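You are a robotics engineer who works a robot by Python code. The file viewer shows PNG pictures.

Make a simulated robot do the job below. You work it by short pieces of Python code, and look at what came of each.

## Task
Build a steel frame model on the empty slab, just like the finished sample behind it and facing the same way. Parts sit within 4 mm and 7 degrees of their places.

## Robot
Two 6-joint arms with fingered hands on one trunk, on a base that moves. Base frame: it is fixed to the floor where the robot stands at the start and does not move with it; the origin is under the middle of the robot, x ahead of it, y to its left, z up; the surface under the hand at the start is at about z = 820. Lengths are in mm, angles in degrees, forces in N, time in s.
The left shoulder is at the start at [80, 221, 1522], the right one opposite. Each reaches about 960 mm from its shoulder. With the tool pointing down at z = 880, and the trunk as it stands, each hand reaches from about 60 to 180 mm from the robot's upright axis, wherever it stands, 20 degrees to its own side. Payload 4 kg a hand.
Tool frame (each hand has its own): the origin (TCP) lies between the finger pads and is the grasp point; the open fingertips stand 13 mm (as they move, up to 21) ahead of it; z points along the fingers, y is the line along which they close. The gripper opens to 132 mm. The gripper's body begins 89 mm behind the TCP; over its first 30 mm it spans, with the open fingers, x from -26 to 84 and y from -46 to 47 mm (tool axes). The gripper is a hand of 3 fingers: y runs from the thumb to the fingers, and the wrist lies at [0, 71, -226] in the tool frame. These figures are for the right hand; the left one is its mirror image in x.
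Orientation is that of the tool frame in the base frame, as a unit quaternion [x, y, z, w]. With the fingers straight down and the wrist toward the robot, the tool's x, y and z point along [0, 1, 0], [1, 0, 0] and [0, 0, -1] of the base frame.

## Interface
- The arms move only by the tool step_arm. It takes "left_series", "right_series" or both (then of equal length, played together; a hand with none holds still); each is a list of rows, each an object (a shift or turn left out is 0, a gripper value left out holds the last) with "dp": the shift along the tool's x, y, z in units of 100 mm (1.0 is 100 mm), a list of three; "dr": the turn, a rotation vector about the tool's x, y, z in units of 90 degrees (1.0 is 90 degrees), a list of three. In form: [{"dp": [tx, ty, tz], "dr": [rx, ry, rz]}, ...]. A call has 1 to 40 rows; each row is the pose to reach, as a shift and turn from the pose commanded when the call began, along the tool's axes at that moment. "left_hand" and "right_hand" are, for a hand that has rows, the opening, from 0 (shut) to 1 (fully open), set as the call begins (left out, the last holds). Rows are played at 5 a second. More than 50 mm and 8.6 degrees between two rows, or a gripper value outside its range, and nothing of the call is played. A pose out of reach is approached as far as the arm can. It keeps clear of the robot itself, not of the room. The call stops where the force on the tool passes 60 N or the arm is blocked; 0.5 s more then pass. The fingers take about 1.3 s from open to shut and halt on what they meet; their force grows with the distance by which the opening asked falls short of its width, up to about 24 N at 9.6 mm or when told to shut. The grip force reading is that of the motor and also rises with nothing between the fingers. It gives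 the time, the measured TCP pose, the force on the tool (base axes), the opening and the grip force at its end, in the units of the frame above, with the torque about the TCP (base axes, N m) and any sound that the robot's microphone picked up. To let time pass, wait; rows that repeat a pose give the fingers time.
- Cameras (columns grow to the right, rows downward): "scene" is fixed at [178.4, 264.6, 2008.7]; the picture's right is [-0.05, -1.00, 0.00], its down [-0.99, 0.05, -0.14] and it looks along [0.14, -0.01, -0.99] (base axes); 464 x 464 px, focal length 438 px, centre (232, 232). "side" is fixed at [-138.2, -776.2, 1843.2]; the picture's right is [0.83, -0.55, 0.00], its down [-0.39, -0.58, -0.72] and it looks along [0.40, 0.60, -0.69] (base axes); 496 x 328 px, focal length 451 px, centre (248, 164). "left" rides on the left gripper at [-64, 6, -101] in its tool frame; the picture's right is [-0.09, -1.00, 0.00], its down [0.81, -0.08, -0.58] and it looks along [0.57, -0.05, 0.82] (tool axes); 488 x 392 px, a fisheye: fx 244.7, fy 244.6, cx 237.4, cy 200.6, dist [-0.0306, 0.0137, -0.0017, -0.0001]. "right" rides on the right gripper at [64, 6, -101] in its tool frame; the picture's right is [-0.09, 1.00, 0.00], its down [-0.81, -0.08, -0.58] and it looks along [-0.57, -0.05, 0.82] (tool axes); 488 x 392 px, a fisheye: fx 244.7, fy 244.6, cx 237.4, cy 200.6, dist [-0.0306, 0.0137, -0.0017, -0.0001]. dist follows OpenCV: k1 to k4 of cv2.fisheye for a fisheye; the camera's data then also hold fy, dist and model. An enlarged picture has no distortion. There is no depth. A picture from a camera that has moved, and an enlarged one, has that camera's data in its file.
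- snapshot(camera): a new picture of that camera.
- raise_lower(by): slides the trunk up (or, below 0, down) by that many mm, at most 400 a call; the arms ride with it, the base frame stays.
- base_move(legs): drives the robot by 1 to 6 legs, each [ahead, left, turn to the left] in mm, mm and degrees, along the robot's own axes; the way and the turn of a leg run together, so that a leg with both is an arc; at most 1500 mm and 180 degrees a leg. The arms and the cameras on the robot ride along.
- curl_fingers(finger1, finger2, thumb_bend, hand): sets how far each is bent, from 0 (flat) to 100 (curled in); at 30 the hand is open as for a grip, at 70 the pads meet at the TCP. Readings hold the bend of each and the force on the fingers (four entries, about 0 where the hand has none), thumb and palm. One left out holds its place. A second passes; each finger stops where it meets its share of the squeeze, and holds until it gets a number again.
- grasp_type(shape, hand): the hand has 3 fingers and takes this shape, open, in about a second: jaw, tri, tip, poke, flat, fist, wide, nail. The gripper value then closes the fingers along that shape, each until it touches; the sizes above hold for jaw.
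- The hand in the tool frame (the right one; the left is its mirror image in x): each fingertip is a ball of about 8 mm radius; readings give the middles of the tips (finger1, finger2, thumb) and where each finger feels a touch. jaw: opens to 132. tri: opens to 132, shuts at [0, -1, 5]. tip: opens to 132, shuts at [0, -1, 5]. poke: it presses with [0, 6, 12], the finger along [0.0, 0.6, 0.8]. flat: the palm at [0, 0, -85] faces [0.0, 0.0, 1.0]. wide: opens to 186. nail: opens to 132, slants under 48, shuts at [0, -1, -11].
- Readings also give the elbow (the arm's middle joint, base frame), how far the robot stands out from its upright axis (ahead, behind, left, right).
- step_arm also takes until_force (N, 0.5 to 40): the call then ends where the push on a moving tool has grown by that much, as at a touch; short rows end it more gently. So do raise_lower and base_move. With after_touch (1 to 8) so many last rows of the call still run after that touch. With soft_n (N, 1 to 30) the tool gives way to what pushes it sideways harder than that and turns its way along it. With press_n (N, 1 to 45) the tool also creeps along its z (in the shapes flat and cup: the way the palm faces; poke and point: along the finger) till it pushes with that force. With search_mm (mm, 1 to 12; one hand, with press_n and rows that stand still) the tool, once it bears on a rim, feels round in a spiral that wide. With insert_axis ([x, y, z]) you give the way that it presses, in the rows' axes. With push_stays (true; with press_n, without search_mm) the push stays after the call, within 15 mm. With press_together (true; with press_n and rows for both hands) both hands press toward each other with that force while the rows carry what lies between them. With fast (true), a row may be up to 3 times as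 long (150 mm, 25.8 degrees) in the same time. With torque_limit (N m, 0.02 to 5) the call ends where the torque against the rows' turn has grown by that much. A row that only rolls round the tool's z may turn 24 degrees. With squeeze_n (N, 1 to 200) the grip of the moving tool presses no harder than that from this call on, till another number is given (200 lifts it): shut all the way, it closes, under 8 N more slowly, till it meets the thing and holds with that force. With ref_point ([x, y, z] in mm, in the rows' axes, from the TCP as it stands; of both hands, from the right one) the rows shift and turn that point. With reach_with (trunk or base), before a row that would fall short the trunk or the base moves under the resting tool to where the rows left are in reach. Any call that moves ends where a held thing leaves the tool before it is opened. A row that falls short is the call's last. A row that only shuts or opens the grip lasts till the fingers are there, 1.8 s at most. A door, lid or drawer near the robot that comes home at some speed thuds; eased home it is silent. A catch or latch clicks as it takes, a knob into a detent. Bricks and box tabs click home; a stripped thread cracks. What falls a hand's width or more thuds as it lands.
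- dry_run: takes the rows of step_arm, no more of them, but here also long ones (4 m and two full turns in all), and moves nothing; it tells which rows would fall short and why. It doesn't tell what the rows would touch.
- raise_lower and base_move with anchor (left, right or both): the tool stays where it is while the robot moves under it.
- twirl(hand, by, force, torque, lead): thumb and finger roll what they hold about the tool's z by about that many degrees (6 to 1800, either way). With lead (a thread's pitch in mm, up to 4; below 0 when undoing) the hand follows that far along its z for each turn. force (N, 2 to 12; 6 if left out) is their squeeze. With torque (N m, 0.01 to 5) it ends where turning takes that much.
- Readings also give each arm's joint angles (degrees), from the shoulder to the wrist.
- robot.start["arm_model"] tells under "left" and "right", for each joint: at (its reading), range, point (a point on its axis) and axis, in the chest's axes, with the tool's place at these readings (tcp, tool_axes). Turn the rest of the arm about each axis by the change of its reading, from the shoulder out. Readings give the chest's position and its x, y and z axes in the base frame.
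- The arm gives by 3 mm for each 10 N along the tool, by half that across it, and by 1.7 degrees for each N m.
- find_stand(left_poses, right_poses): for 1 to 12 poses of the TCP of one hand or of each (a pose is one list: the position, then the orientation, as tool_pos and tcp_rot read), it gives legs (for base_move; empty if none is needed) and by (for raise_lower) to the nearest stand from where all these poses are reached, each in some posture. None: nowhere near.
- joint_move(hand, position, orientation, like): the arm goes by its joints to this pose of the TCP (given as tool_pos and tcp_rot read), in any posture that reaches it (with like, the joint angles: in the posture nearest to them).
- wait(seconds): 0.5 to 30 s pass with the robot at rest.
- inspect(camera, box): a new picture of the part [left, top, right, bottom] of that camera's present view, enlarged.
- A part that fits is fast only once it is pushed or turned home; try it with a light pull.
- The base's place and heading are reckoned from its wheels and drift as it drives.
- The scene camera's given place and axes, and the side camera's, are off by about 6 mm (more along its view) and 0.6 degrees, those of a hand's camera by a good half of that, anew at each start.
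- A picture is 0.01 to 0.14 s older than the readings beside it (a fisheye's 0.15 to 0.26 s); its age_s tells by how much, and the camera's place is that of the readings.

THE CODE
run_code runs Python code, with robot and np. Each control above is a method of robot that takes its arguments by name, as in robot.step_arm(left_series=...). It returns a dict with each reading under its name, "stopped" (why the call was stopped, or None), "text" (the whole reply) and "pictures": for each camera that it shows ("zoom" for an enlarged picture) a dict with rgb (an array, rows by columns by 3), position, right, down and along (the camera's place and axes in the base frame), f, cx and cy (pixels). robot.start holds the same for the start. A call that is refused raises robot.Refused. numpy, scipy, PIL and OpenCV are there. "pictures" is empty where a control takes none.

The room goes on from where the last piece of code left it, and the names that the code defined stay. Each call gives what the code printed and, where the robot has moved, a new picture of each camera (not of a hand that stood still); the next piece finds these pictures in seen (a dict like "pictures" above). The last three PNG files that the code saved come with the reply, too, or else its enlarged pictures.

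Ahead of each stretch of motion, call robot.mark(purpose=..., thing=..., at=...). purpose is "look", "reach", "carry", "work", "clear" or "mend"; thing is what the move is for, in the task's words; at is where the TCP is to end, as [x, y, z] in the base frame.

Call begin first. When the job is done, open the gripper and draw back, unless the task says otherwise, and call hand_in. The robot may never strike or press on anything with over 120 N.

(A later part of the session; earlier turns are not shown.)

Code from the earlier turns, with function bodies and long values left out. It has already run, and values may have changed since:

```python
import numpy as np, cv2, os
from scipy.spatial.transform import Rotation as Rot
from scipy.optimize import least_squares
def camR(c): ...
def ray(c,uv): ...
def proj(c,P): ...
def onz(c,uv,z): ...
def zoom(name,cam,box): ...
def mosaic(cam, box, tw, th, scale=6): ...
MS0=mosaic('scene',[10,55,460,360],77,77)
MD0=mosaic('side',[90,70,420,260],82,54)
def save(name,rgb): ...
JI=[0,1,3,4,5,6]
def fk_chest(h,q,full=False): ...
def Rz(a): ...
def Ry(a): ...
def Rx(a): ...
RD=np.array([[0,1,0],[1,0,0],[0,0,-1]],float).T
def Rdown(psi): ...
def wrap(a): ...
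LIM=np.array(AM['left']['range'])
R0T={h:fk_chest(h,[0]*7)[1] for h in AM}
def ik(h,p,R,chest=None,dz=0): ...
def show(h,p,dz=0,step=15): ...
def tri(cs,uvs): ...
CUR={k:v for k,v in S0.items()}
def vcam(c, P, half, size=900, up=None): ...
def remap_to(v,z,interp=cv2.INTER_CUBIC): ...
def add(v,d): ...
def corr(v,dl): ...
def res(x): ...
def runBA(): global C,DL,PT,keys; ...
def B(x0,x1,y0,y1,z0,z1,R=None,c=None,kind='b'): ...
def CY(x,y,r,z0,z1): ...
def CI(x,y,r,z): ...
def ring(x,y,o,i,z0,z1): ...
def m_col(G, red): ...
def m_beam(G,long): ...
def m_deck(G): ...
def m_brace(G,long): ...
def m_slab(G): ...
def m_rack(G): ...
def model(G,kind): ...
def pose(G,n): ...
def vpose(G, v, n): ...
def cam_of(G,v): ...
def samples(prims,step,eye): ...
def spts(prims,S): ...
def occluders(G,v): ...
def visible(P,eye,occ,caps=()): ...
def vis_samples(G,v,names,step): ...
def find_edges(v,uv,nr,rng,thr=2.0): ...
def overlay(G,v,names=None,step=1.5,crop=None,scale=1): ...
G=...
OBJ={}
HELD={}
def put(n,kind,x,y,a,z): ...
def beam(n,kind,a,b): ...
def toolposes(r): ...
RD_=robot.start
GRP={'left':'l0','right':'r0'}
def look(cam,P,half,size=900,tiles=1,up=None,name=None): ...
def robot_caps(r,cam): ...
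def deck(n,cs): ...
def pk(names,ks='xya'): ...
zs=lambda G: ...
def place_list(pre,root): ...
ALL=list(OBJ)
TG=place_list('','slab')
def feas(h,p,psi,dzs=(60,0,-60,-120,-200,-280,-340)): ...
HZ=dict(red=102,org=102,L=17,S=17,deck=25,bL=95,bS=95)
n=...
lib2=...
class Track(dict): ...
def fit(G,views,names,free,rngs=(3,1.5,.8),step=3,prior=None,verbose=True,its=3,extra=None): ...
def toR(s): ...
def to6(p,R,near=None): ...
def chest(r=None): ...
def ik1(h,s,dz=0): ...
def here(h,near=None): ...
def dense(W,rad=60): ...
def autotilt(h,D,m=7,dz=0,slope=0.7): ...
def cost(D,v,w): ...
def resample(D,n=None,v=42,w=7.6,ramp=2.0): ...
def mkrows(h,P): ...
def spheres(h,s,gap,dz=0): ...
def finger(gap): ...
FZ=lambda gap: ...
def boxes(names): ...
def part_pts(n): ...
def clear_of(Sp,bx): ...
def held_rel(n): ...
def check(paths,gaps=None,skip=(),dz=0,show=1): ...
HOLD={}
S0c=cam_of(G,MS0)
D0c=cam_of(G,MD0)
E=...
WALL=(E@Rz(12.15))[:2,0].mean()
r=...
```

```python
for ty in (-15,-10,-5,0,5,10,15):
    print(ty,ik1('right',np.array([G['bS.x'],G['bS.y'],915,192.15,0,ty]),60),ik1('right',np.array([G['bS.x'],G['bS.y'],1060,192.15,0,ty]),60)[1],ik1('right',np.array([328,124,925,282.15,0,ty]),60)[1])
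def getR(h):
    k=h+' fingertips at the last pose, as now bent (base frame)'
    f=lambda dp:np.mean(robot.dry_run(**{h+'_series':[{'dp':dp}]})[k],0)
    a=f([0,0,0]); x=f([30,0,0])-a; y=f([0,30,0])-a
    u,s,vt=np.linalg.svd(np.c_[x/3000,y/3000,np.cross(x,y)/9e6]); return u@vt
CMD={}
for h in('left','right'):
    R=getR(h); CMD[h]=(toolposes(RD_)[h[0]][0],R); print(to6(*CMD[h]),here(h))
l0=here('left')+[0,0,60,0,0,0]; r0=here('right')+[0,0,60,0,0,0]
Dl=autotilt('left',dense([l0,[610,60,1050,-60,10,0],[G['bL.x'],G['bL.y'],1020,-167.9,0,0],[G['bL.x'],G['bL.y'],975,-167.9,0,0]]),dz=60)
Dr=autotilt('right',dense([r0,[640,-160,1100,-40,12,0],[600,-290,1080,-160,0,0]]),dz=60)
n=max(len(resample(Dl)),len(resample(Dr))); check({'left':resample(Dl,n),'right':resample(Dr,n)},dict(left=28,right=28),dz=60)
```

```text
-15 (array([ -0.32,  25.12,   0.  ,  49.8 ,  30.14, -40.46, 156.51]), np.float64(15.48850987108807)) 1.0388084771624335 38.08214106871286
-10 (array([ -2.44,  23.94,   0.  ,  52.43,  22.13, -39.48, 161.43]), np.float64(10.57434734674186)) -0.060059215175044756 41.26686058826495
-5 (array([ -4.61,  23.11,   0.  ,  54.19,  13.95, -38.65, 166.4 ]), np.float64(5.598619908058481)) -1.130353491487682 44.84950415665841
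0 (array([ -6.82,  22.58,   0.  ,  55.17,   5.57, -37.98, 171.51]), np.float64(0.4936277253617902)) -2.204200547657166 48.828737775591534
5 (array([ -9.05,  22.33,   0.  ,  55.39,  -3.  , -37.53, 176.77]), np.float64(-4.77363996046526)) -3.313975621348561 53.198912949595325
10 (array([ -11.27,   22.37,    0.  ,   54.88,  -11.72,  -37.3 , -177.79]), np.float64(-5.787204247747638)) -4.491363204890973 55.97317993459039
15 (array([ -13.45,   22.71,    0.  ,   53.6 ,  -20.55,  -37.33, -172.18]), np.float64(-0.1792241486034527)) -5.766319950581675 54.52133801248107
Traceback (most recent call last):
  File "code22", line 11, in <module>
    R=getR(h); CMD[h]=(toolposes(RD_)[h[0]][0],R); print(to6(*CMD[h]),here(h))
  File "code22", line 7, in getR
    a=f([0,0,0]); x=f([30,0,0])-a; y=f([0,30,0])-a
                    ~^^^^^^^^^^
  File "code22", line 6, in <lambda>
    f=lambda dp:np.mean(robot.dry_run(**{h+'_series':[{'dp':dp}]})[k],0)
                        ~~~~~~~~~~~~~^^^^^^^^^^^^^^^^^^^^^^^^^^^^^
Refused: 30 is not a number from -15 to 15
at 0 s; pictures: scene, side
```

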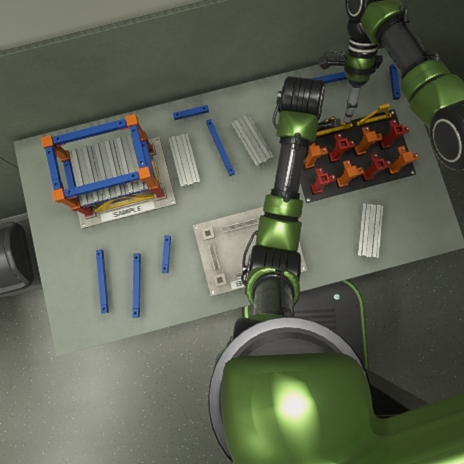

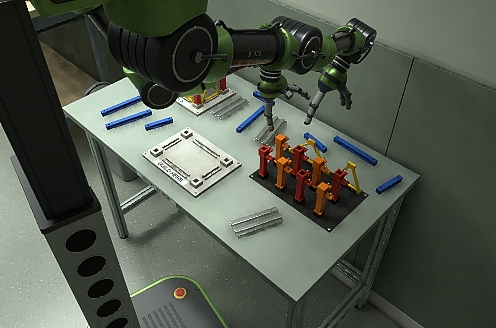

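```python
def getR(h):
    k=h+' fingertips at the last pose, as now bent (base frame)'
    f=lambda dp:np.mean(robot.dry_run(**{h+'_series':[{'dp':dp}]})[k],0)
    x=f([15,0,0])-f([-15,0,0]); y=f([0,15,0])-f([0,-15,0])
    u,s,vt=np.linalg.svd(np.c_[x/3000,y/3000,np.cross(x,y)/9e6]); return u@vt
CMD={}
for h in('left','right'):
    R=getR(h); CMD[h]=(toolposes(RD_)[h[0]][0],R); print(to6(*CMD[h]),here(h))
l0=here('left')+[0,0,60,0,0,0]; r0=here('right')+[0,0,60,0,0,0]
Dl=autotilt('left',dense([l0,[610,60,1050,-60,10,0],[G['bL.x'],G['bL.y'],1020,-167.9,0,0],[G['bL.x'],G['bL.y'],975,-167.9,0,0]]),dz=60)
Dr=autotilt('right',dense([r0,[640,-160,1100,-40,12,0],[600,-290,1080,-160,0,0]]),dz=60)
n=max(len(resample(Dl)),len(resample(Dr))); check({'left':resample(Dl,n),'right':resample(Dr,n)},dict(left=28,right=28),dz=60)
```

```text
[590.7   92.3  991.4    1.97  27.87  -7.75] [590.7   92.3  991.4    1.94  27.76  -7.83]
[ 650.8  -17.  1030.4    0.    -0.     0. ] [ 650.8   -17.   1030.4     0.      0.08   -0.08]
 0 | l [ 591   92 1051    1   29   -8] q[ -12   15   90    9 -114   12] m  1   90 c10 | r [ 651  -17 1090    0    2    0] q[ -18   55   27   12 -119   20] m -4   56 wall | arms 60
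 1 | l [ 593   89 1051   -4   31   -7] q[ -12   15   90    7 -114    6] m  1   89 c10 | r [ 651  -18 1090    0    8    0] q[ -18   47   44   12 -122   22] m -7   78 wall | arms 61
 2 | l [ 595   86 1051  -11   33   -6] q[ -12   14   91    5 -112   -1] m  3   89 c10 | r [ 651  -19 1091   -1   15    0] q[ -19   40   58   10 -121   23] m -6  108 wall | arms 54
 3 | l [ 597   82 1051  -18   35   -5] q[ -12   14   91    4 -110   -8] m  5   90 c10 | r [ 651  -20 1091   -1   23    0] q[ -20   34   68    7 -118   23] m -3  139 c11 | arms 45
 4 | l [ 599   78 1051  -25   36   -4] q[ -12   14   91    3 -109  -15] m  6   90 c10 | r [ 650  -23 1091   -2   30    0] q[ -21   29   75    4 -114   24] m  1  138 c11 | arms 37
 5 | l [ 601   75 1051  -32   37   -4] q[ -11   14   90    2 -108  -22] m  7   91 c10 | r [ 649  -47 1092   -8   33    0] q[ -20   26   80    4 -113   29] m  2  138 c12 | arms 48
 6 | l [ 603   71 1050  -39   37   -3] q[ -11   15   88    0 -107  -29] m  8   92 c10 | r [ 647  -70 1094  -15   36    0] q[ -19   24   84    3 -111   35] m  4  134 c12 | arms 58
 7 | l [ 606   67 1050  -46   35   -2] q[ -11   17   86   -2 -108  -36] m  7   93 c10 | r [ 645  -95 1096  -22   38    0] q[ -18   22   86    1 -109   40] m  6  133 c12 | arms 68
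 8 | l [ 608   64 1050  -53   34   -1] q[ -12   19   84   -3 -107  -42] m  8   94 c10 | r [ 643 -120 1097  -29   41    0] q[ -17   20   88   -1 -108   46] m  7  133 c12 | arms 75
 9 | l [ 609   60 1049  -59   32    0] q[ -12   21   81   -6 -108  -48] m  7   94 c10 | r [ 641 -144 1099  -36   41    0] q[ -16   20   88   -1 -108   51] m  7  131 c13 | arms 78
10 | l [ 610   57 1048  -65   29    0] q[ -13   23   78   -9 -108  -54] m  7   95 c10 | r [ 639 -161 1099  -44   41    0] q[ -14   21   88   -1 -108   58] m  7  130 c13 | arms 76
11 | l [ 611   54 1047  -71   26    0] q[ -15   25   75  -12 -108  -59] m  7   95 c10 | r [ 636 -172 1098  -51   40    0] q[ -13   22   86    0 -108   64] m  7  128 c13 | arms 68
12 | l [ 612   51 1045  -76   22    0] q[ -16   27   72  -16 -108  -64] m  7   95 c10 | r [ 634 -180 1097  -58   38    0] q[ -13   23   84    2 -108   71] m  7  126 c13 | arms 57
13 | l [ 612   48 1044  -82   18    0] q[ -18   29   69  -21 -107  -68] m  8   95 c10 | r [ 632 -187 1096  -65   36    0] q[ -11   25   82    4 -108   78] m  7  125 c13 | arms 49
14 | l [ 613   45 1042  -87   14    0] q[ -20   30   67  -25 -106  -72] m  9   96 c10 | r [ 629 -194 1095  -72   32    0] q[  -9   26   81    8 -108   83] m  7  125 c13 | arms 47
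15 | l [ 613   42 1041  -93   10    0] q[ -22   31   64  -29 -104  -76] m 11   96 c11 | r [ 627 -201 1094  -78   28    0] q[  -7   27   80   13 -108   88] m  7  125 c13 | arms 48
16 | l [ 614   39 1039  -98    7    0] q[ -23   32   63  -33 -102  -80] m 13   92 c11 | r [ 625 -207 1093  -84   24    0] q[  -4   27   80   17 -107   93] m  8  125 c13 | arms 51
17 | l [ 614   35 1037 -105    6    0] q[-24  31  63 -34 -99 -85] m 16   89 c11 | r [ 623 -214 1092  -90   19    0] q[  -1   27   80   22 -105   97] m 10  126 c13 | arms 64
18 | l [ 615   31 1036 -112    5    0] q[-25  31  64 -35 -95 -90] m 20   86 c11 | r [ 621 -220 1091  -96   15    0] q[   1   26   81   26 -103  101] m 12  127 c13 | arms 74
19 | l [ 616   27 1034 -118    5    0] q[-25  30  65 -35 -92 -95] m 23   83 c11 | r [ 619 -227 1090 -102   10    0] q[   4   25   82   30 -101  105] m 14  129 c13 | arms 86
20 | l [ 616   24 1032 -125    4    0] q[ -26   29   66  -35  -88 -100] m 27   81 c11 | r [ 617 -234 1089 -108    6    0] q[  6  24  83  34 -98 109] m 17  131 c13 | arms 99
21 | l [ 617   20 1030 -132    3    0] q[ -26   28   67  -35  -85 -105] m 30   79 c11 | r [ 615 -242 1087 -115    4    0] q[  8  22  85  34 -95 114] m 20  133 c13 | arms 109
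22 | l [ 618   16 1028 -138    3    0] q[ -26   27   68  -35  -81 -111] m 34   77 c11 | r [ 612 -250 1086 -123    4    0] q[  9  21  87  33 -91 120] m 24  135 c13 | arms 118
23 | l [ 618   12 1026 -145    2    0] q[ -27   26   69  -34  -77 -116] m 38   75 c11 | r [ 610 -258 1085 -130    3    0] q[  9  20  89  31 -88 125] m 27  138 c13 | arms 128
24 | l [ 619    9 1024 -152    1    0] q[ -27   25   70  -32  -73 -122] m 42   73 c11 | r [ 607 -266 1084 -138    2    0] q[ 10  18  91  29 -84 131] m 31  142 c13 | arms 139
25 | l [ 620    5 1022 -158    1    0] q[ -27   24   71  -30  -70 -127] m 45   71 c11 | r [ 605 -274 1082 -145    1    0] q[ 11  17  93  27 -81 137] m 34  146 c13 | arms 151
26 | l [ 620    1 1011 -165    0    0] q[ -27   24   70  -28  -65 -133] m 39   61 c11 | r [ 602 -282 1081 -153    1    0] q[ 11  15  94  24 -78 143] m 29  149 c13 | arms 161
27 | l [ 621    0  984 -168    0    0] q[ -27   24   65  -28  -59 -133] m 39   37 c11 | r [ 601 -288 1080 -158    0    0] q[ 12  14  95  21 -76 148] m 24  152 c13 | arms 167
28 | l [ 621    0  975 -168    0    0] q[ -27   24   63  -28  -58 -132] m 40   30 c11 | r [ 600 -290 1080 -160    0    0] q[ 12  14  96  20 -75 149] m 23  152 c13 | arms 169
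{'left m': (0.6, 0), 'left': (29.7, 'c11', 28), 'right m': (-6.8, 1), 'right': (55.7, 'wall', 0), 'arms': (37, 4)}
at 0 s; pictures: scene, side
```

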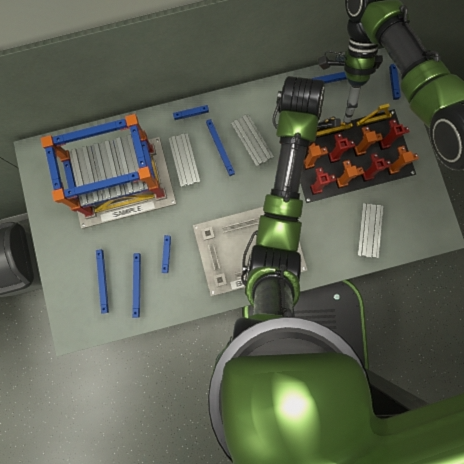

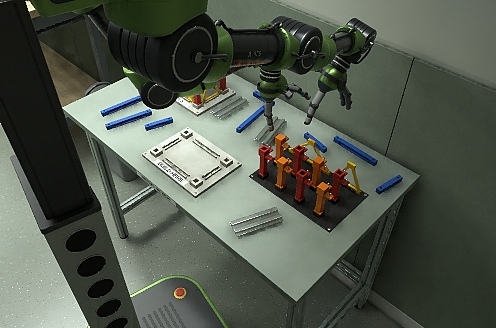

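```python
lib3=r'''
RT_=Rot.from_rotvec([0.0004,-0.0033,0]).as_matrix()
def fkv(h,Q,dz=0):
    ch=chest(); sg=1 if h=='left' else -1; e=lambda a,x:Rot.from_euler(a,np.asarray(x).reshape(-1,1),degrees=True).as_matrix()
    R1=e('z',sg*Q[:,0]); R2=R1@e('y',-Q[:,1]); R3=R2@e('y',-Q[:,2])
    w=R2@np.array([38.0,0,-374.9])+R3@np.array([-37.8,0,-342.0])
    Rl=R3@e('z',sg*Q[:,3])@e('y',-Q[:,4])@e('z',sg*Q[:,5])@(RT_.T@R0T[h])
    sh=np.array([74.9,220.3 if h=='left' else -221.4,0.4])
    p=((w-Rl@np.array([0,70.7,-225.6]))@RT_.T+sh)@ch['R'].T+ch['p']+[0,0,dz]
    return p,ch['R']@RT_@Rl
def six(p,R,near):
    a=Rot.from_matrix(RD.T@R).as_euler('ZXY',degrees=True)
    return np.c_[p,near+wrap(-a[:,0]-near),-a[:,1],a[:,2]]
def plan(h,W,rad=60,dz=0,m=7,loose=1.,tight=(25,25),q0=None):
    D=dense(W,rad); c=cost(D,1,1/5.5); n=max(6,int(c[-1]/22)); s=np.linspace(0,c[-1],n+1)
    ref=np.array([np.interp(s,c,D[:,k]) for k in range(6)]).T
    qs=[ik1(h,x,dz) for x in ref]
    if all(q is not None and mg>=min(m,qs[0][1]-.5,qs[-1][1]-.5) for q,mg in qs) and np.abs(np.diff([q for q,_ in qs],axis=0)).max()<40: return D
    d=np.minimum(s-tight[0],c[-1]-s-tight[1]).clip(0)
    sig=np.c_[np.minimum(.2+.15*d,30*loose),np.minimum(.2+.15*d,30*loose),np.minimum(.5+.1*d,12*loose),np.minimum(.2+.2*d,30),np.minimum(.1+.08*d,7),np.minimum(.1+.08*d,7)]
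    a=qs[0][0][JI] if qs[0][0] is not None else np.array(RD_[h+'_joint angles'])[JI]; b=qs[-1][0][JI]
    Q=np.array([q[JI] if q is not None else a+(b-a)*i/n for i,(q,_) in enumerate(qs)])
    if np.abs(np.diff(Q,axis=0)).max()>60: Q=a+(b-a)*np.linspace(0,1,n+1)[:,None]
    lo,hi=LIM[JI,0],LIM[JI,1]; mg=lambda q:np.minimum(q-lo,hi-q); i=np.arange(n+1)[:,None]
    M=np.minimum(m,np.minimum(mg(a)+i*1.2-1,mg(b)+(n-i)*1.2-1))
    def rs(x):
        Q=np.r_[[a],x.reshape(-1,6),[b]]; P=six(*fkv(h,Q,dz),ref[:,3])
        return np.r_[((P-ref)/sig)[1:-1].ravel(),np.diff(Q,2,axis=0).ravel()/.7,((M-mg(Q)).clip(0)/.15)[1:-1].ravel()]
    import scipy.sparse as sp
    I=sp.kron(sp.eye(n-1),np.ones((6,6))); T=sp.kron(sp.diags([1.,1.,1.],[-1,0,1],shape=(n-1,n-1)),sp.eye(6))
    x=least_squares(rs,Q[1:-1].ravel(),jac_sparsity=sp.vstack([I,T,sp.eye(6*n-6)]),max_nfev=300,tr_options=dict(maxiter=500)).x
    from scipy.interpolate import CubicSpline
    t=np.linspace(0,n,4*n+1); Q=CubicSpline(np.arange(n+1),np.r_[[a],x.reshape(-1,6),[b]])(t)
    P=six(*fkv(h,Q,dz),np.interp(t,np.arange(n+1),ref[:,3])); u=(t/n)[:,None]
    return P+(ref[0]-P[0])*(1-u).clip(0)**4+(ref[-1]-P[-1])*u**4
def both(paths,**k):
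    n=max(len(resample(D,**k)) for D in paths.values()); return {h:resample(D,n,**k) for h,D in paths.items()}
LOG=[]; NG=[0]
def took(r,hands):
    global RD_
    RD_={k:v for k,v in r.items() if k!='pictures'}; LOG.append(RD_)
    for h in hands: NG[0]+=1; GRP[h]='%s%d'%(h[0],NG[0])
    FRESH.clear()
FRESH=set()
def brief(r,hands):
    for h in hands:
        print('t%.1f %s'%(r['time'],h),here(h),'F',r[h+'_force'],'M',r[h+'_moment'],'gap',r[h+'_finger_gap'],'ff',r[h+'_finger forces'],'tips',r[h+'_fingertips'],'q',r[h+'_joint angles'],'chest',r['chest position'])
    ex=[l for l in r['text'].split('\n') if not l.startswith(('left_','right_','time','trunk tr','robot x','stands','chest'))]
    if ex or r['stopped']: print('  >>',r['stopped'],ex)
def go(paths,hand=None,hold=0,**kw):
    a={}
    for h,P in paths.items(): a[h+'_series']=mkrows(h,list(P)+[P[-1]]*hold)
    for h,x in (hand or {}).items(): a[h+'_hand']=float(x)
    r=robot.step_arm(**a,**kw); took(r,paths)
    for h,P in paths.items():
        if r['stopped'] or kw.get('press_n') or kw.get('soft_n'):
            s=here(h); CMD[h]=(s[:3]+OFF[h][:3],toR(P[-1]))
        else: CMD[h]=(P[-1][:3].copy(),toR(P[-1]))
    brief(r,paths); return r
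OFF={'left':np.zeros(6),'right':np.zeros(6)}
def cmd(h,near=None): return to6(*CMD[h],near)
def setoff(h):
    s=here(h); OFF[h]=cmd(h,s[3])-s; print(h,'command - measured',OFF[h])
def trunk(by):
    z0=RD_['chest position'][2]; r=robot.raise_lower(by=by); took(r,('left','right'))
    for h in CMD: CMD[h]=(CMD[h][0]+[0,0,by],CMD[h][1])
    brief(r,('left','right')); print('trunk moved',r['chest position'][2]-z0); return r
def dry(paths):
    r=robot.dry_run(**{h+'_series':mkrows(h,P) for h,P in paths.items()}); print([l for l in r['text'].split('\n') if 'fingertips' not in l])
def snap(cam):
    if cam not in FRESH:
        r=robot.snapshot(camera=cam); CUR[cam]=r['pictures'][cam]; FRESH.add(cam)
    return CUR[cam]
def see(cam,P,half,size=900,tiles=2,name=None,up=None):
    snap(cam); v=look(cam,P,half,size,tiles,up,name); v['caps']=robot_caps(RD_,cam)
    for k in('caps',): v[k]=[(np.array(c),r) for c,r in v[k]]
    return v
'''
open('lib3.py','w').write(lib3); exec(lib3)
q,_=ik1('left',l0,60); print(six(*fkv('left',q[JI][None],60),0),l0)
Dl=plan('left',[l0,[615,40,1060,-70,10,0],[G['bL.x'],G['bL.y'],1020,-167.9,0,0],[G['bL.x'],G['bL.y'],975,-167.9,0,0]],dz=60,tight=(0,25))
Dr=plan('right',[r0,[650,-200,1100,-55,0,0],[600,-290,1080,-160,0,0]],dz=60,tight=(0,0),m=5)
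PP=both({'left':Dl,'right':Dr}); check(PP,dict(left=28,right=28),dz=60,show=2)
```

```text
[[ 590.71   92.3  1051.4     1.94   27.76   -7.83]] [ 590.7    92.3  1051.4     1.94   27.76   -7.83]
 0 | l [ 591   91 1051    0   28   -8] q[ -12   16   89    9 -115   11] m -0   90 c10 | r [ 651  -21 1090   -2    0    0] qNone m-99   48 wall | arms 63
 2 | l [ 598   84 1050  -13   31   -7] q[ -12   16   88    6 -113   -3] m  2   89 c10 | r [ 657  -45 1089  -13   -1   -1] qNone m-99   47 wall | arms 90
 4 | l [ 607   76 1047  -29   33   -4] q[ -12   17   86    1 -111  -19] m  4   91 c10 | r [ 667  -73 1087  -27   -2   -2] qNone m-99   48 wall | arms 100
 6 | l [ 617   67 1047  -46   32    1] q[ -13   20   82   -5 -108  -34] m  7   96 c10 | r [ 677 -105 1090  -40   -2   -3] q[  -6   59   19   29 -109   49] m  6   53 wall | arms 116
 8 | l [ 620   61 1049  -61   28    3] q[ -14   23   78  -11 -108  -48] m  7  101 c10 | r [ 684 -145 1094  -53   -2   -3] q[  -2   54   30   34 -110   60] m  5   67 wall | arms 144
10 | l [ 621   55 1053  -74   21    3] q[ -17   27   73  -18 -108  -60] m  7  106 c10 | r [ 680 -187 1096  -67   -1   -3] q[   3   46   45   38 -110   72] m  5   93 wall | arms 164
12 | l [ 617   47 1057  -86   14    1] q[ -20   30   68  -26 -108  -72] m  7  112 c10 | r [ 655 -216 1095  -80   -1   -2] q[   6   36   63   41 -109   85] m  6  127 wall | arms 152
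14 | l [ 615   37 1055 -100    9    0] q[ -23   32   66  -31 -103  -83] m 12  106 c11 | r [ 635 -231 1093  -93    0   -1] q[   8   29   75   41 -104   96] m 11  139 c13 | arms 134
16 | l [ 616   29 1047 -114    7    0] q[-24  30  66 -33 -96 -94] m 19   97 c11 | r [ 624 -243 1091 -107    0    0] q[ 10  25  81  40 -98 106] m 17  139 c13 | arms 132
18 | l [ 616   23 1041 -129    6    0] q[ -25   28   69  -33  -88 -105] m 27   89 c11 | r [ 618 -255 1088 -120    0    0] q[ 11  21  86  37 -92 116] m 23  141 c13 | arms 140
20 | l [ 613   17 1035 -144    4    1] q[ -26   26   72  -31  -80 -117] m 35   82 c11 | r [ 612 -266 1085 -133    0    0] q[ 11  19  90  33 -85 126] m 30  145 c13 | arms 153
22 | l [ 614    9 1030 -159    2    0] q[ -26   23   74  -28  -72 -129] m 43   77 c11 | r [ 607 -278 1083 -147    0    0] q[ 12  16  93  27 -80 137] m 35  149 c13 | arms 166
24 | l [ 620    0  985 -168    0    0] q[ -27   24   66  -28  -59 -133] m 39   38 c11 | r [ 601 -288 1080 -158    0    0] q[ 12  14  95  21 -76 148] m 24  152 c13 | arms 167
25 | l [ 621    0  975 -168    0    0] q[ -27   24   63  -28  -58 -132] m 40   30 c11 | r [ 600 -290 1080 -160    0    0] q[ 12  14  96  20 -75 149] m 23  152 c13 | arms 169
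{'left m': (-0.2, 0), 'left': (29.7, 'c11', 25), 'right m': (-99.0, 0), 'right': (47.0, 'wall', 2), 'arms': (63, 0)}
at 0 s; pictures: none, as the robot has not moved
```

```python
for h in('left','right'):
    p,R=fkv(h,np.array(RD_[h+'_joint angles'])[JI][None]); print(h,six(p,R,0)[0]-here(h))
def chest(r=None):
    r=r or RD_; return dict(p=np.array(r['chest position'],float)+[-1.5,-0.5,-3.2],R=np.array(r['chest axes']).T)
Dl=plan('left',[l0,[615,40,1060,-70,10,0],[G['bL.x'],G['bL.y'],1020,-167.9,0,0],[G['bL.x'],G['bL.y'],975,-167.9,0,0]],dz=60,tight=(0,25))
Dr=plan('right',[r0,[660,-200,1095,-55,0,0],[600,-290,1080,-160,0,0]],dz=60,tight=(0,0),m=5)
PP=both({'left':Dl,'right':Dr}); check(PP,dict(left=28,right=28),dz=60,show=2)
dry({h:P-[0,0,60,0,0,0] for h,P in PP.items()})
```

```text
left [-2.52 -1.19  1.35  0.04  0.27  0.07]
right [-1.49 -0.22  1.34 -0.01  0.05 -0.01]
 0 | l [ 591   91 1051    0   28   -8] q[ -12   16   89    9 -116   11] m -1   90 c10 | r [ 652  -21 1091   -2    0    0] qNone m-99   48 wall | arms 64
 2 | l [ 598   84 1050  -13   31   -7] q[ -12   16   88    6 -114   -3] m  1   90 c10 | r [ 659  -48 1091  -13   -1   -1] qNone m-99   46 wall | arms 93
 4 | l [ 607   76 1047  -29   33   -4] q[ -12   17   86    1 -111  -19] m  4   91 c10 | r [ 670  -78 1088  -27   -1   -2] qNone m-99   48 wall | arms 107
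 6 | l [ 617   68 1047  -46   33    1] q[ -13   20   83   -5 -108  -34] m  7   95 c10 | r [ 679 -115 1090  -40   -2   -3] q[  -5   60   17   28 -109   48] m  6   54 wall | arms 128
 8 | l [ 621   61 1049  -61   28    3] q[ -14   23   78  -11 -108  -48] m  7  101 c10 | r [ 686 -158 1092  -53   -2   -3] q[  -1   54   29   33 -110   59] m  5   70 wall | arms 157
10 | l [ 621   55 1053  -74   21    3] q[ -16   27   74  -18 -108  -61] m  7  106 c10 | r [ 681 -197 1092  -67   -1   -2] q[   4   46   45   38 -110   71] m  5   96 wall | arms 176
12 | l [ 617   47 1057  -86   14    1] q[ -19   31   69  -25 -108  -72] m  7  112 c10 | r [ 658 -220 1091  -80   -1   -1] q[   7   37   61   41 -108   84] m  7  125 wall | arms 159
14 | l [ 615   37 1055 -100    9    0] q[ -22   32   66  -31 -104  -83] m 11  107 c11 | r [ 641 -233 1090  -93    0   -1] q[   8   31   72   41 -104   95] m 11  138 c13 | arms 138
16 | l [ 616   29 1047 -114    7    0] q[-24  31  66 -33 -96 -94] m 19   97 c11 | r [ 630 -244 1088 -107    0    0] q[ 10  26  80  40 -98 105] m 17  138 c13 | arms 135
18 | l [ 616   23 1041 -129    6    0] q[ -25   28   69  -33  -88 -106] m 27   89 c11 | r [ 622 -256 1086 -120    0    0] q[ 11  22  85  37 -91 116] m 24  140 c13 | arms 142
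20 | l [ 613   17 1035 -144    4    1] q[ -25   26   72  -31  -80 -118] m 35   82 c11 | r [ 615 -267 1084 -133    0    0] q[ 11  19  89  33 -85 126] m 30  144 c13 | arms 155
22 | l [ 614    9 1030 -159    2    0] q[ -26   24   74  -28  -72 -130] m 42   77 c11 | r [ 608 -278 1082 -147    0    0] q[ 11  17  93  27 -80 138] m 34  149 c13 | arms 167
24 | l [ 620    0  985 -168    0    0] q[ -27   24   66  -28  -60 -133] m 39   38 c11 | r [ 601 -289 1080 -158    0    0] q[ 12  15  95  21 -76 148] m 24  152 c13 | arms 167
25 | l [ 621    0  975 -168    0    0] q[ -27   24   64  -28  -58 -133] m 39   30 c11 | r [ 600 -290 1080 -160    0    0] q[ 12  14  96  20 -75 149] m 23  152 c13 | arms 169
{'left m': (-0.6, 0), 'left': (29.7, 'c11', 25), 'right m': (-99.0, 0), 'right': (45.9, 'wall', 2), 'arms': (64, 0)}
['every row is in reach']
at 0 s; pictures: scene, side
```

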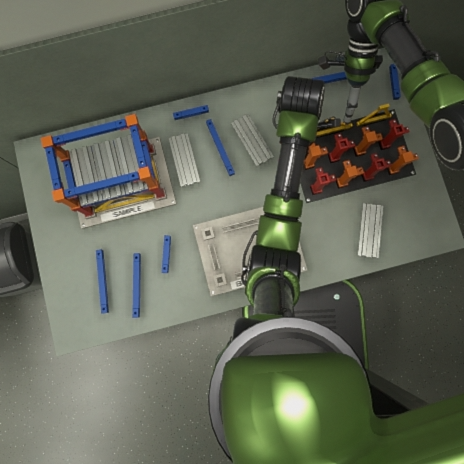

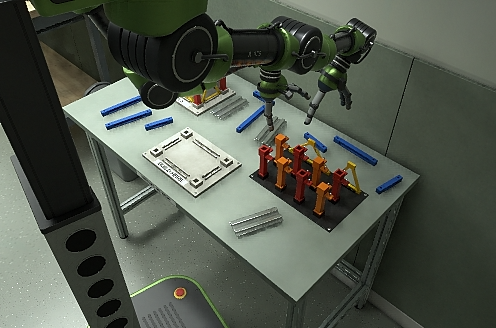

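```python
def chest(r=None):
    r=r or RD_; return dict(p=np.array(r['chest position'],float)+[1.7,0.5,-1.35],R=np.array(r['chest axes']).T)
Dl=plan('left',[l0,[615,40,1060,-70,10,0],[G['bL.x'],G['bL.y'],1020,-167.9,0,0],[G['bL.x'],G['bL.y'],975,-167.9,0,0]],dz=60,tight=(0,25))
Dr=plan('right',[r0,[650,-200,1105,-55,0,0],[600,-290,1080,-160,0,0]],dz=60,tight=(0,0),m=5)
PP=both({'left':Dl,'right':Dr}); check(PP,dict(left=28,right=28),dz=60,show=0)
rr=robot.dry_run(**{h+'_series':mkrows(h,P-[0,0,60,0,0,0]) for h,P in PP.items()}); print(rr['text'])
assert 'every row' in rr['text']
robot.mark(purpose='reach',thing='long brace',at=[G['bL.x'],G['bL.y'],975])
r=trunk(60)
r=go(PP,hand=dict(left=0.22,right=0.22))
print(r['text'])
setoff('left');setoff('right')
```

```text
{'left m': (-0.5, 0), 'left': (29.7, 'c11', 25), 'right m': (-0.4, 0), 'right': (45.9, 'wall', 2), 'arms': (63, 0)}
every row is in reach
left fingertips at the last pose, as now bent (base frame): [[544.0, -6.0, 910.0], [549.0, -29.0, 910.0], [692.0, 14.0, 911.0]]
right fingertips at the last pose, as now bent (base frame): [[532.0, -328.0, 1016.0], [524.0, -305.0, 1016.0], [668.0, -266.0, 1017.0]]
t1.2 left [ 589.8    91.   1048.5     1.94   27.76   -7.83] F [0.0, -1.0, -0.1] M [-0.01, 0.0, 0.0] gap 132.0 ff [0.0, 0.1, 0.1, 0.0, 0.1, 0.0] tips [[-11.8, 73.4, 4.5], [12.0, 74.4, 4.9], [-0.1, -74.5, 3.5]] q [-12.3, 15.1, 0.0, 90.0, 9.8, -115.4, 13.3] chest [4.4, -0.4, 1581.3]
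t1.2 right [ 649.5   -16.5  1089.3    -0.     -0.08   -0.08] F [-0.5, 0.4, 0.1] M [-0.03, 0.0, 0.01] gap 131.6 ff [0.0, 0.1, 0.0, 0.0, 0.0, 0.0] tips [[13.0, 74.0, 4.5], [-11.9, 73.6, 5.2], [0.1, -74.9, 4.2]] q [-17.7, 60.3, 0.0, 17.0, 12.5, -115.4, 19.2] chest [4.4, -0.4, 1581.3]
trunk moved 59.799999999999955
t8.1 left [ 619.5    -2.1   973.9  -168.14    0.07   -0.09] F [0.4, 0.0, -0.3] M [-0.03, 0.0, -0.01] gap 28.2 ff [0.0, 0.0, 0.1, 0.0, 0.0, 0.0] tips [[-12.5, 22.6, 4.3], [12.1, 22.2, 4.3], [0.1, -23.0, 3.5]] q [-26.8, 23.1, 0.0, 64.9, -28.3, -58.1, -132.6] chest [4.7, -1.6, 1581.2]
t8.1 right [ 596.2  -291.9  1082.   -159.96    0.09    0.07] F [-0.2, 0.1, 0.1] M [0.03, 0.04, 0.0] gap 29.2 ff [0.0, 0.1, 0.1, 0.1, 0.1, 0.0] tips [[12.3, 22.9, 5.4], [-12.4, 22.9, 4.5], [-0.2, -24.5, 3.5]] q [11.9, 13.2, 0.0, 97.2, 20.6, -75.9, 149.2] chest [4.7, -1.6, 1581.2]
  >> None ["left joints allow a turn about the tool's z of: [30.0, -80.0]", "right joints allow a turn about the tool's z of: [20.0, -70.0]"]
time: 8.1
left_tool_pos: [619.5, -2.1, 973.9]
left_tcp_rot: [0.776, -0.63, -0.001, 0.0]
left_force: [0.4, 0.0, -0.3]
left_moment: [-0.03, 0.0, -0.01]
left_finger_gap: 28.2
left_grip_force: 0.0
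left_shape: jaw
left_bend: [61.0, 61.0, 61.0]
left_finger forces: [0.0, 0.0, 0.1, 0.0, 0.0, 0.0]
left_fingertips: [[-12.5, 22.6, 4.3], [12.1, 22.2, 4.3], [0.1, -23.0, 3.5]]
left_joint angles: [-26.8, 23.1, 0.0, 64.9, -28.3, -58.1, -132.6]
left_elbow: [245.2, 137.4, 1251.4]
right_tool_pos: [596.2, -291.9, 1082.0]
right_tcp_rot: [0.819, -0.573, 0.0, 0.001]
right_force: [-0.2, 0.1, 0.1]
right_moment: [0.03, 0.04, 0.0]
right_finger_gap: 29.2
right_grip_force: 0.1
right_shape: jaw
right_bend: [61.0, 61.0, 61.0]
right_finger forces: [0.0, 0.1, 0.1, 0.1, 0.1, 0.0]
right_fingertips: [[12.3, 22.9, 5.4], [-12.4, 22.9, 4.5], [-0.2, -24.5, 3.5]]
right_joint angles: [11.9, 13.2, 0.0, 97.2, 20.6, -75.9, 149.2]
right_elbow: [197.9, -247.5, 1224.3]
left joints allow a turn about the tool's z of: [30.0, -80.0]
right joints allow a turn about the tool's z of: [20.0, -70.0]
trunk travel left (down, up): [-834.0, 6.0]
robot x, y, heading: [-0.8, 2.2, -0.2]
stands out: [685.0, 290.0, 316.0, 381.0]
chest position: [4.7, -1.6, 1581.2]
chest axes: [[1.0, 0.0, -0.0026], [0.0, 1.0, 0.0007], [0.0026, -0.0007, 1.0]]
left command - measured [ 1.21  1.79  1.1   0.24 -0.07  0.09]
right command - measured [ 3.8   1.9  -2.   -0.04 -0.09 -0.07]
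at 8 s; pictures: scene, right, left, side
```

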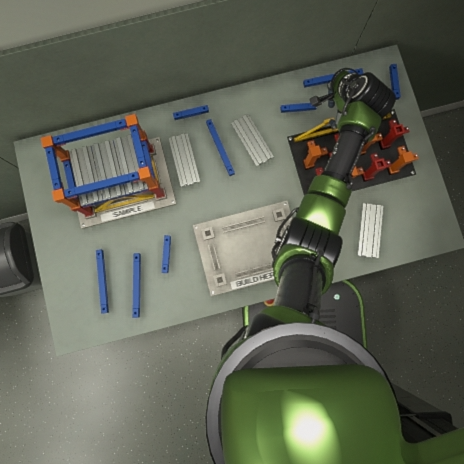

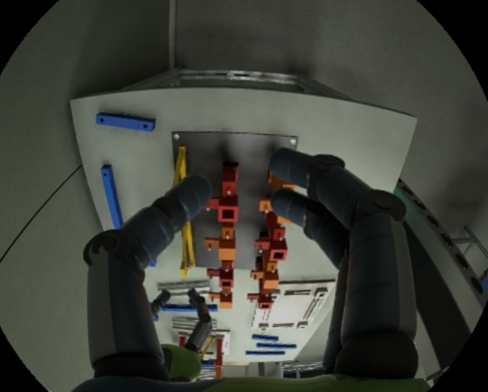

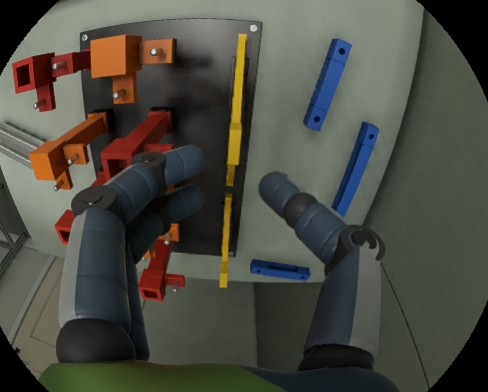

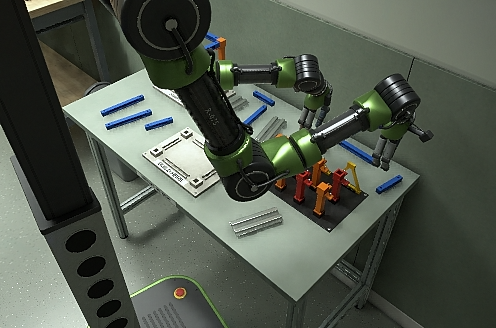

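```python
v1=see('left',[590,10,860],150,1200,3,'l3rack'); save('a.png',overlay(G,v1,step=1.5))
v2=see('right',[600,-130,850],220,1200,3,'r4rack'); save('b.png',overlay(G,v2,step=2))
v3=see('right',[330,200,840],170,900,2,'r4slab')
v4=see('right',[610,0,1000],110,900,2); save('c.png',np.concatenate([v3['rgb'],v4['rgb']],1))
v5=see('left',[735,20,830],100,900,2,'l3beam')
v6=see('scene',[307,221,840],170,900,2,'S1slab'); v7=see('scene',[720,0,840],150,900,2,'S1beam')
```

```text
at 8 s; pictures: a.png, b.png, c.png
```

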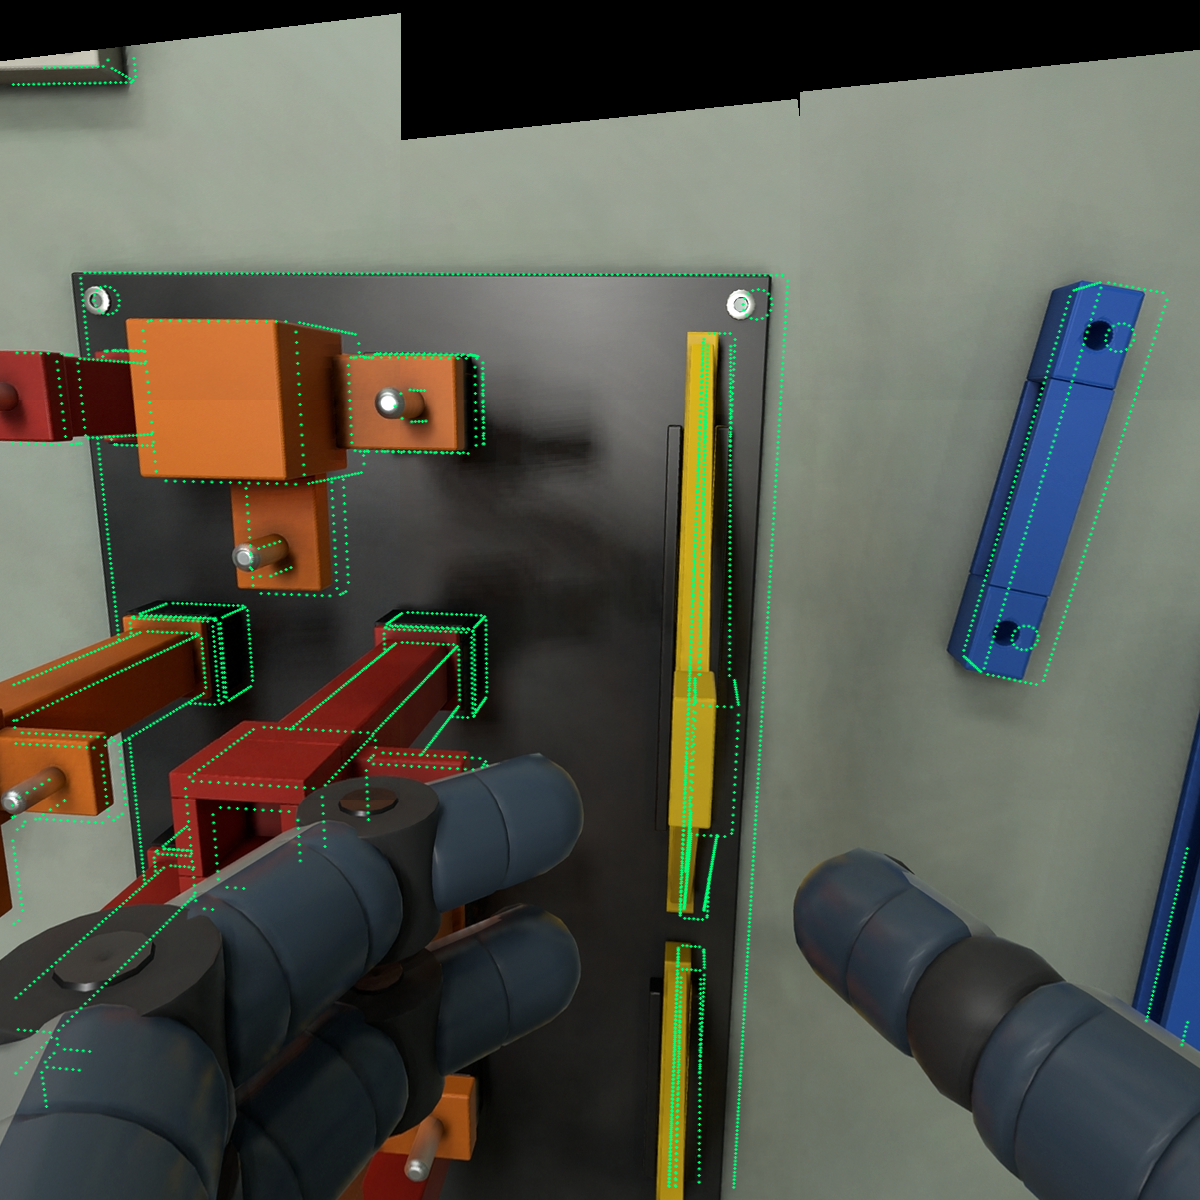

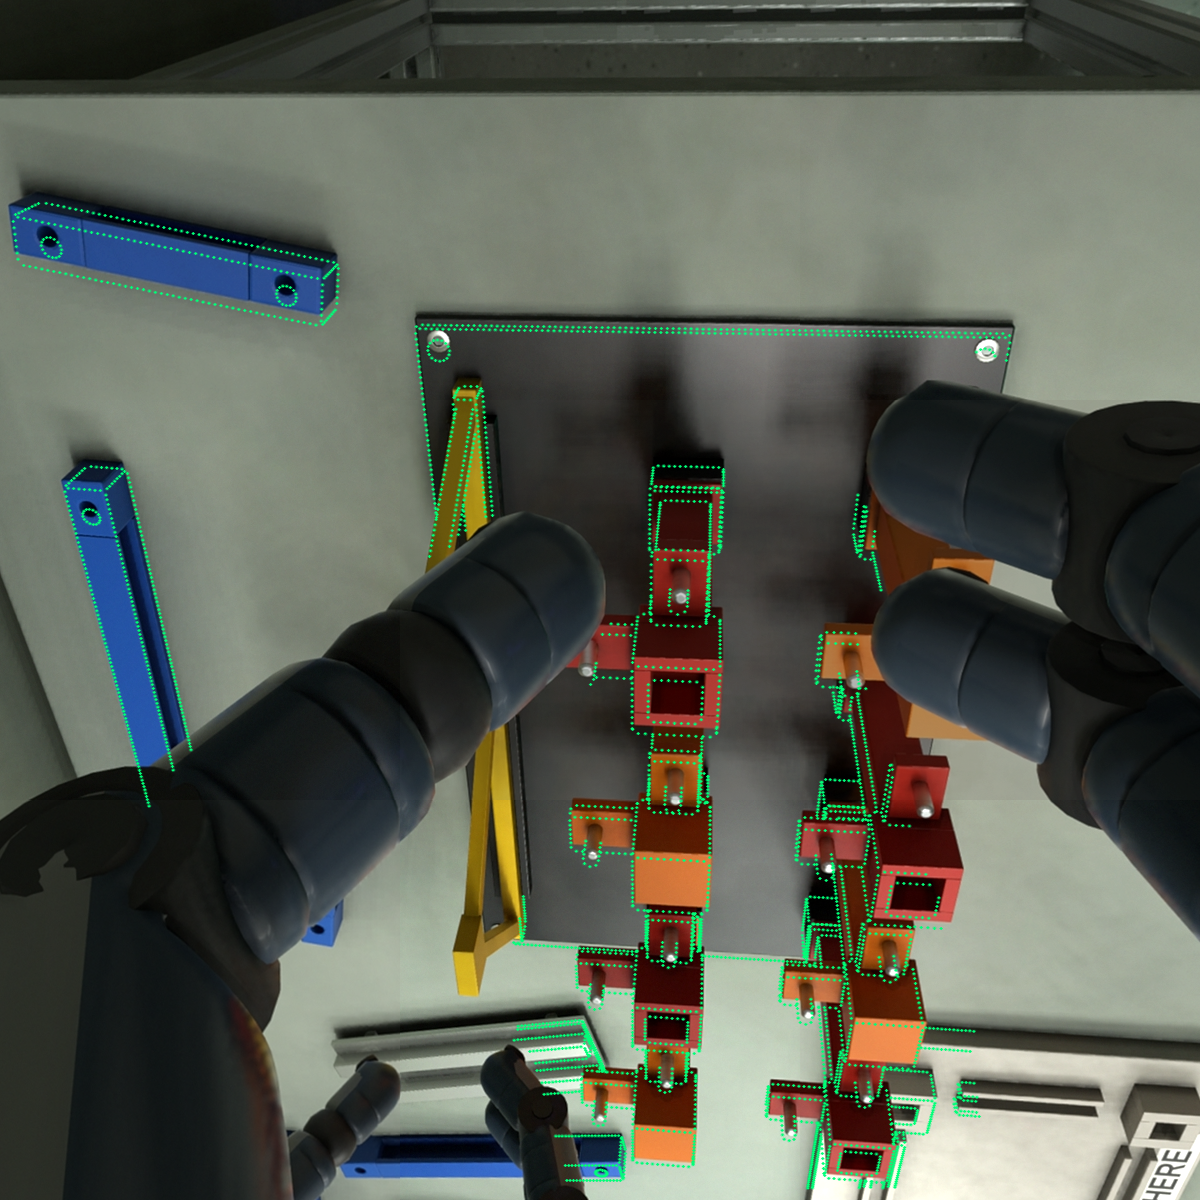

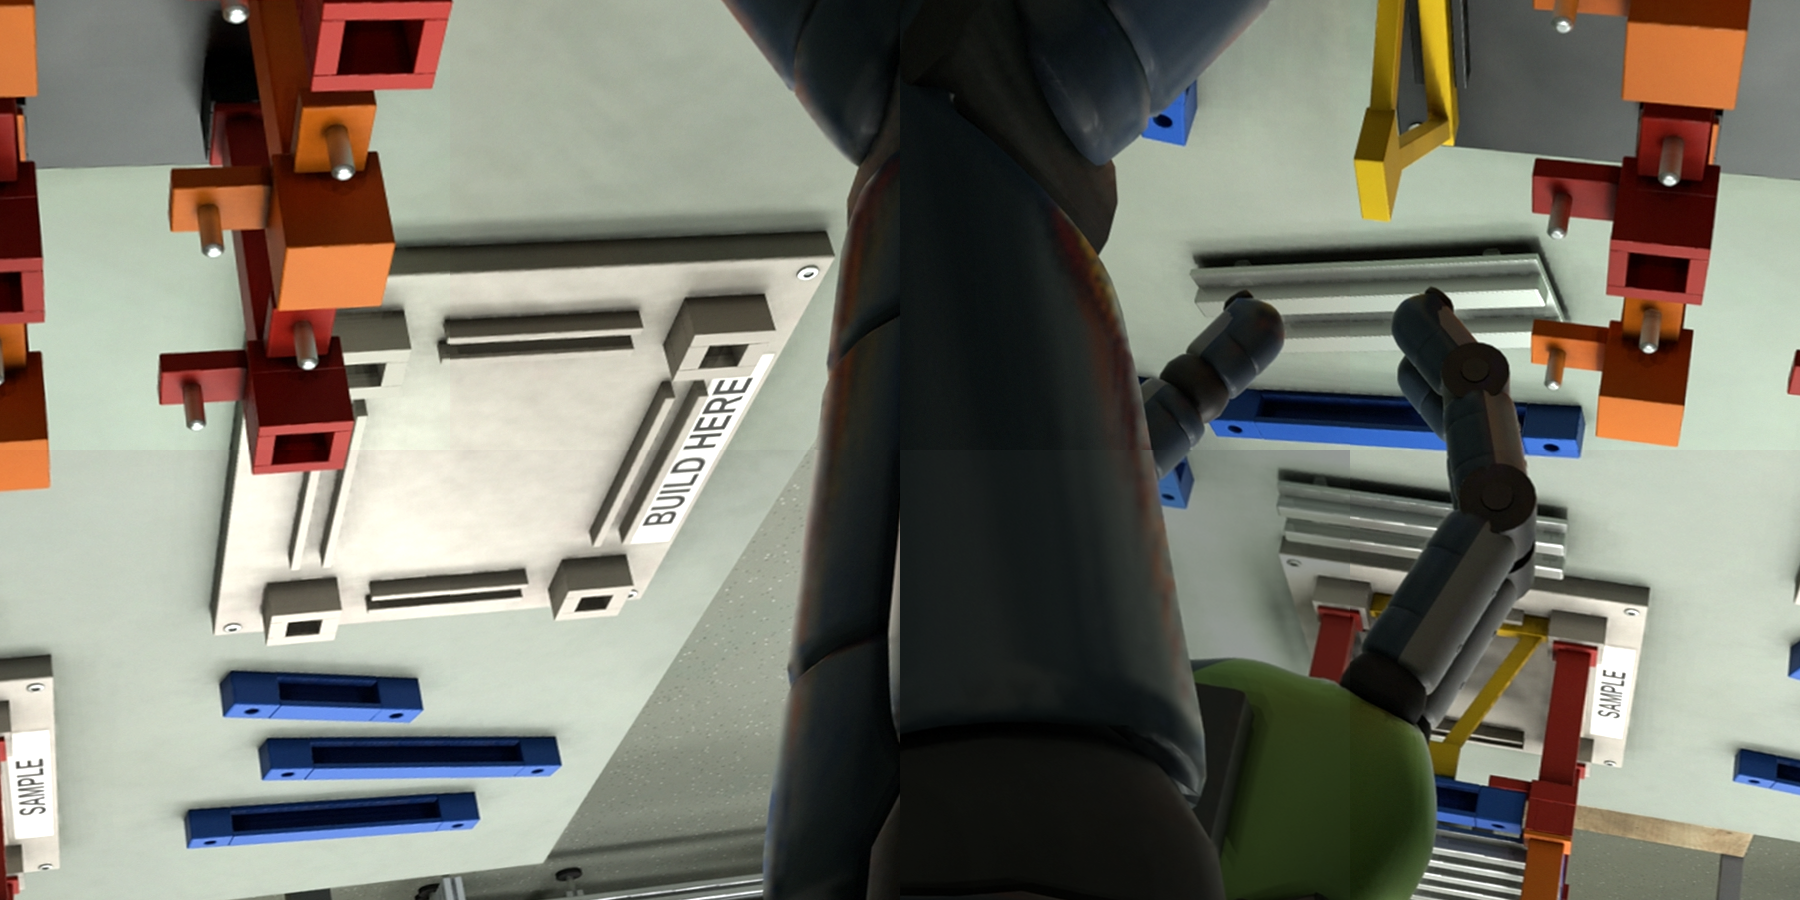

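```python
def gk(g): return [g+'.c%d'%i for i in range(6)]
def ontool(v,uv,x):
    c=cam_of(G,v); p,R=v['tool'][v['cam'][0]]; o=R.T@(c['position']-p); d=ray(c,uv)@R; return o+d*((x-o[0])/d[:,0])[:,None]
def robot_caps(r,cam):
    L=[]; Rc=np.array(r['chest axes']).T; pc=np.array(r['chest position'])
    def seg(a,b,r0,r1=None):
        r1=r0 if r1 is None else r1; n=max(2,int(np.linalg.norm(b-a)/(min(r0,r1)*.6))+1)
        for t in np.linspace(0,1,n): L.append((a+(b-a)*t,r0+(r1-r0)*t))
    for h in('left','right'):
        p,R=toolposes(r)[h[0]]; sg=1 if h=='right' else -1
        _,_,pts,_=fk_chest(h,r[h+'_joint angles'],True); pts=pts@Rc.T+pc
        for tip,s in zip(r[h+'_fingertips'],(1,1,-1)):
            y=abs(tip[1]); J=[np.array(tip)]+[np.array([tip[0],s*a,z]) for a,z in finger(2*y-16)[1:]]; J=[p+R@j for j in J]
            seg(J[0],J[1],9.5,12.5); seg(J[1],J[2],12.5,14.5); seg(J[2],J[3],14.5,15)
        if cam!=h:
            seg(pts[0],pts[1],85);seg(pts[1],pts[3],65);seg(pts[3],pts[5],62);seg(pts[5],p+R@[0,0,-115],55,48)
            seg(p+R@[30*sg,6,-125],p+R@[70*sg,6,-110],22)
        else: seg(p+R@[0,-25,-118],p+R@[0,25,-118],32)
    return L
print(ontool(v1,[(370,800),(105,960)],-22),ontool(v1,[(520,815)],-12.3),ontool(v1,[(517,965)],12.1),ontool(v1,[(855,910),(985,1005)],0))
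print(ontool(v2,[(1170,432)],22),ontool(v2,[(530,590),(410,695),(95,850)],0))
```

```text
[[-22.    40.25 -10.96]
 [-22.    51.1  -42.22]] [[-12.3   26.2    6.95]] [[12.1  26.98  8.96]] [[  0.   -19.68   9.8 ]
 [  0.   -31.12  -8.35]]
[[ 22.    36.8  -14.04]] [[  0.   -23.82   4.88]
 [  0.   -33.75 -13.54]
 [  0.   -58.92 -33.7 ]]
at 8 s; pictures: none, as the robot has not moved
```

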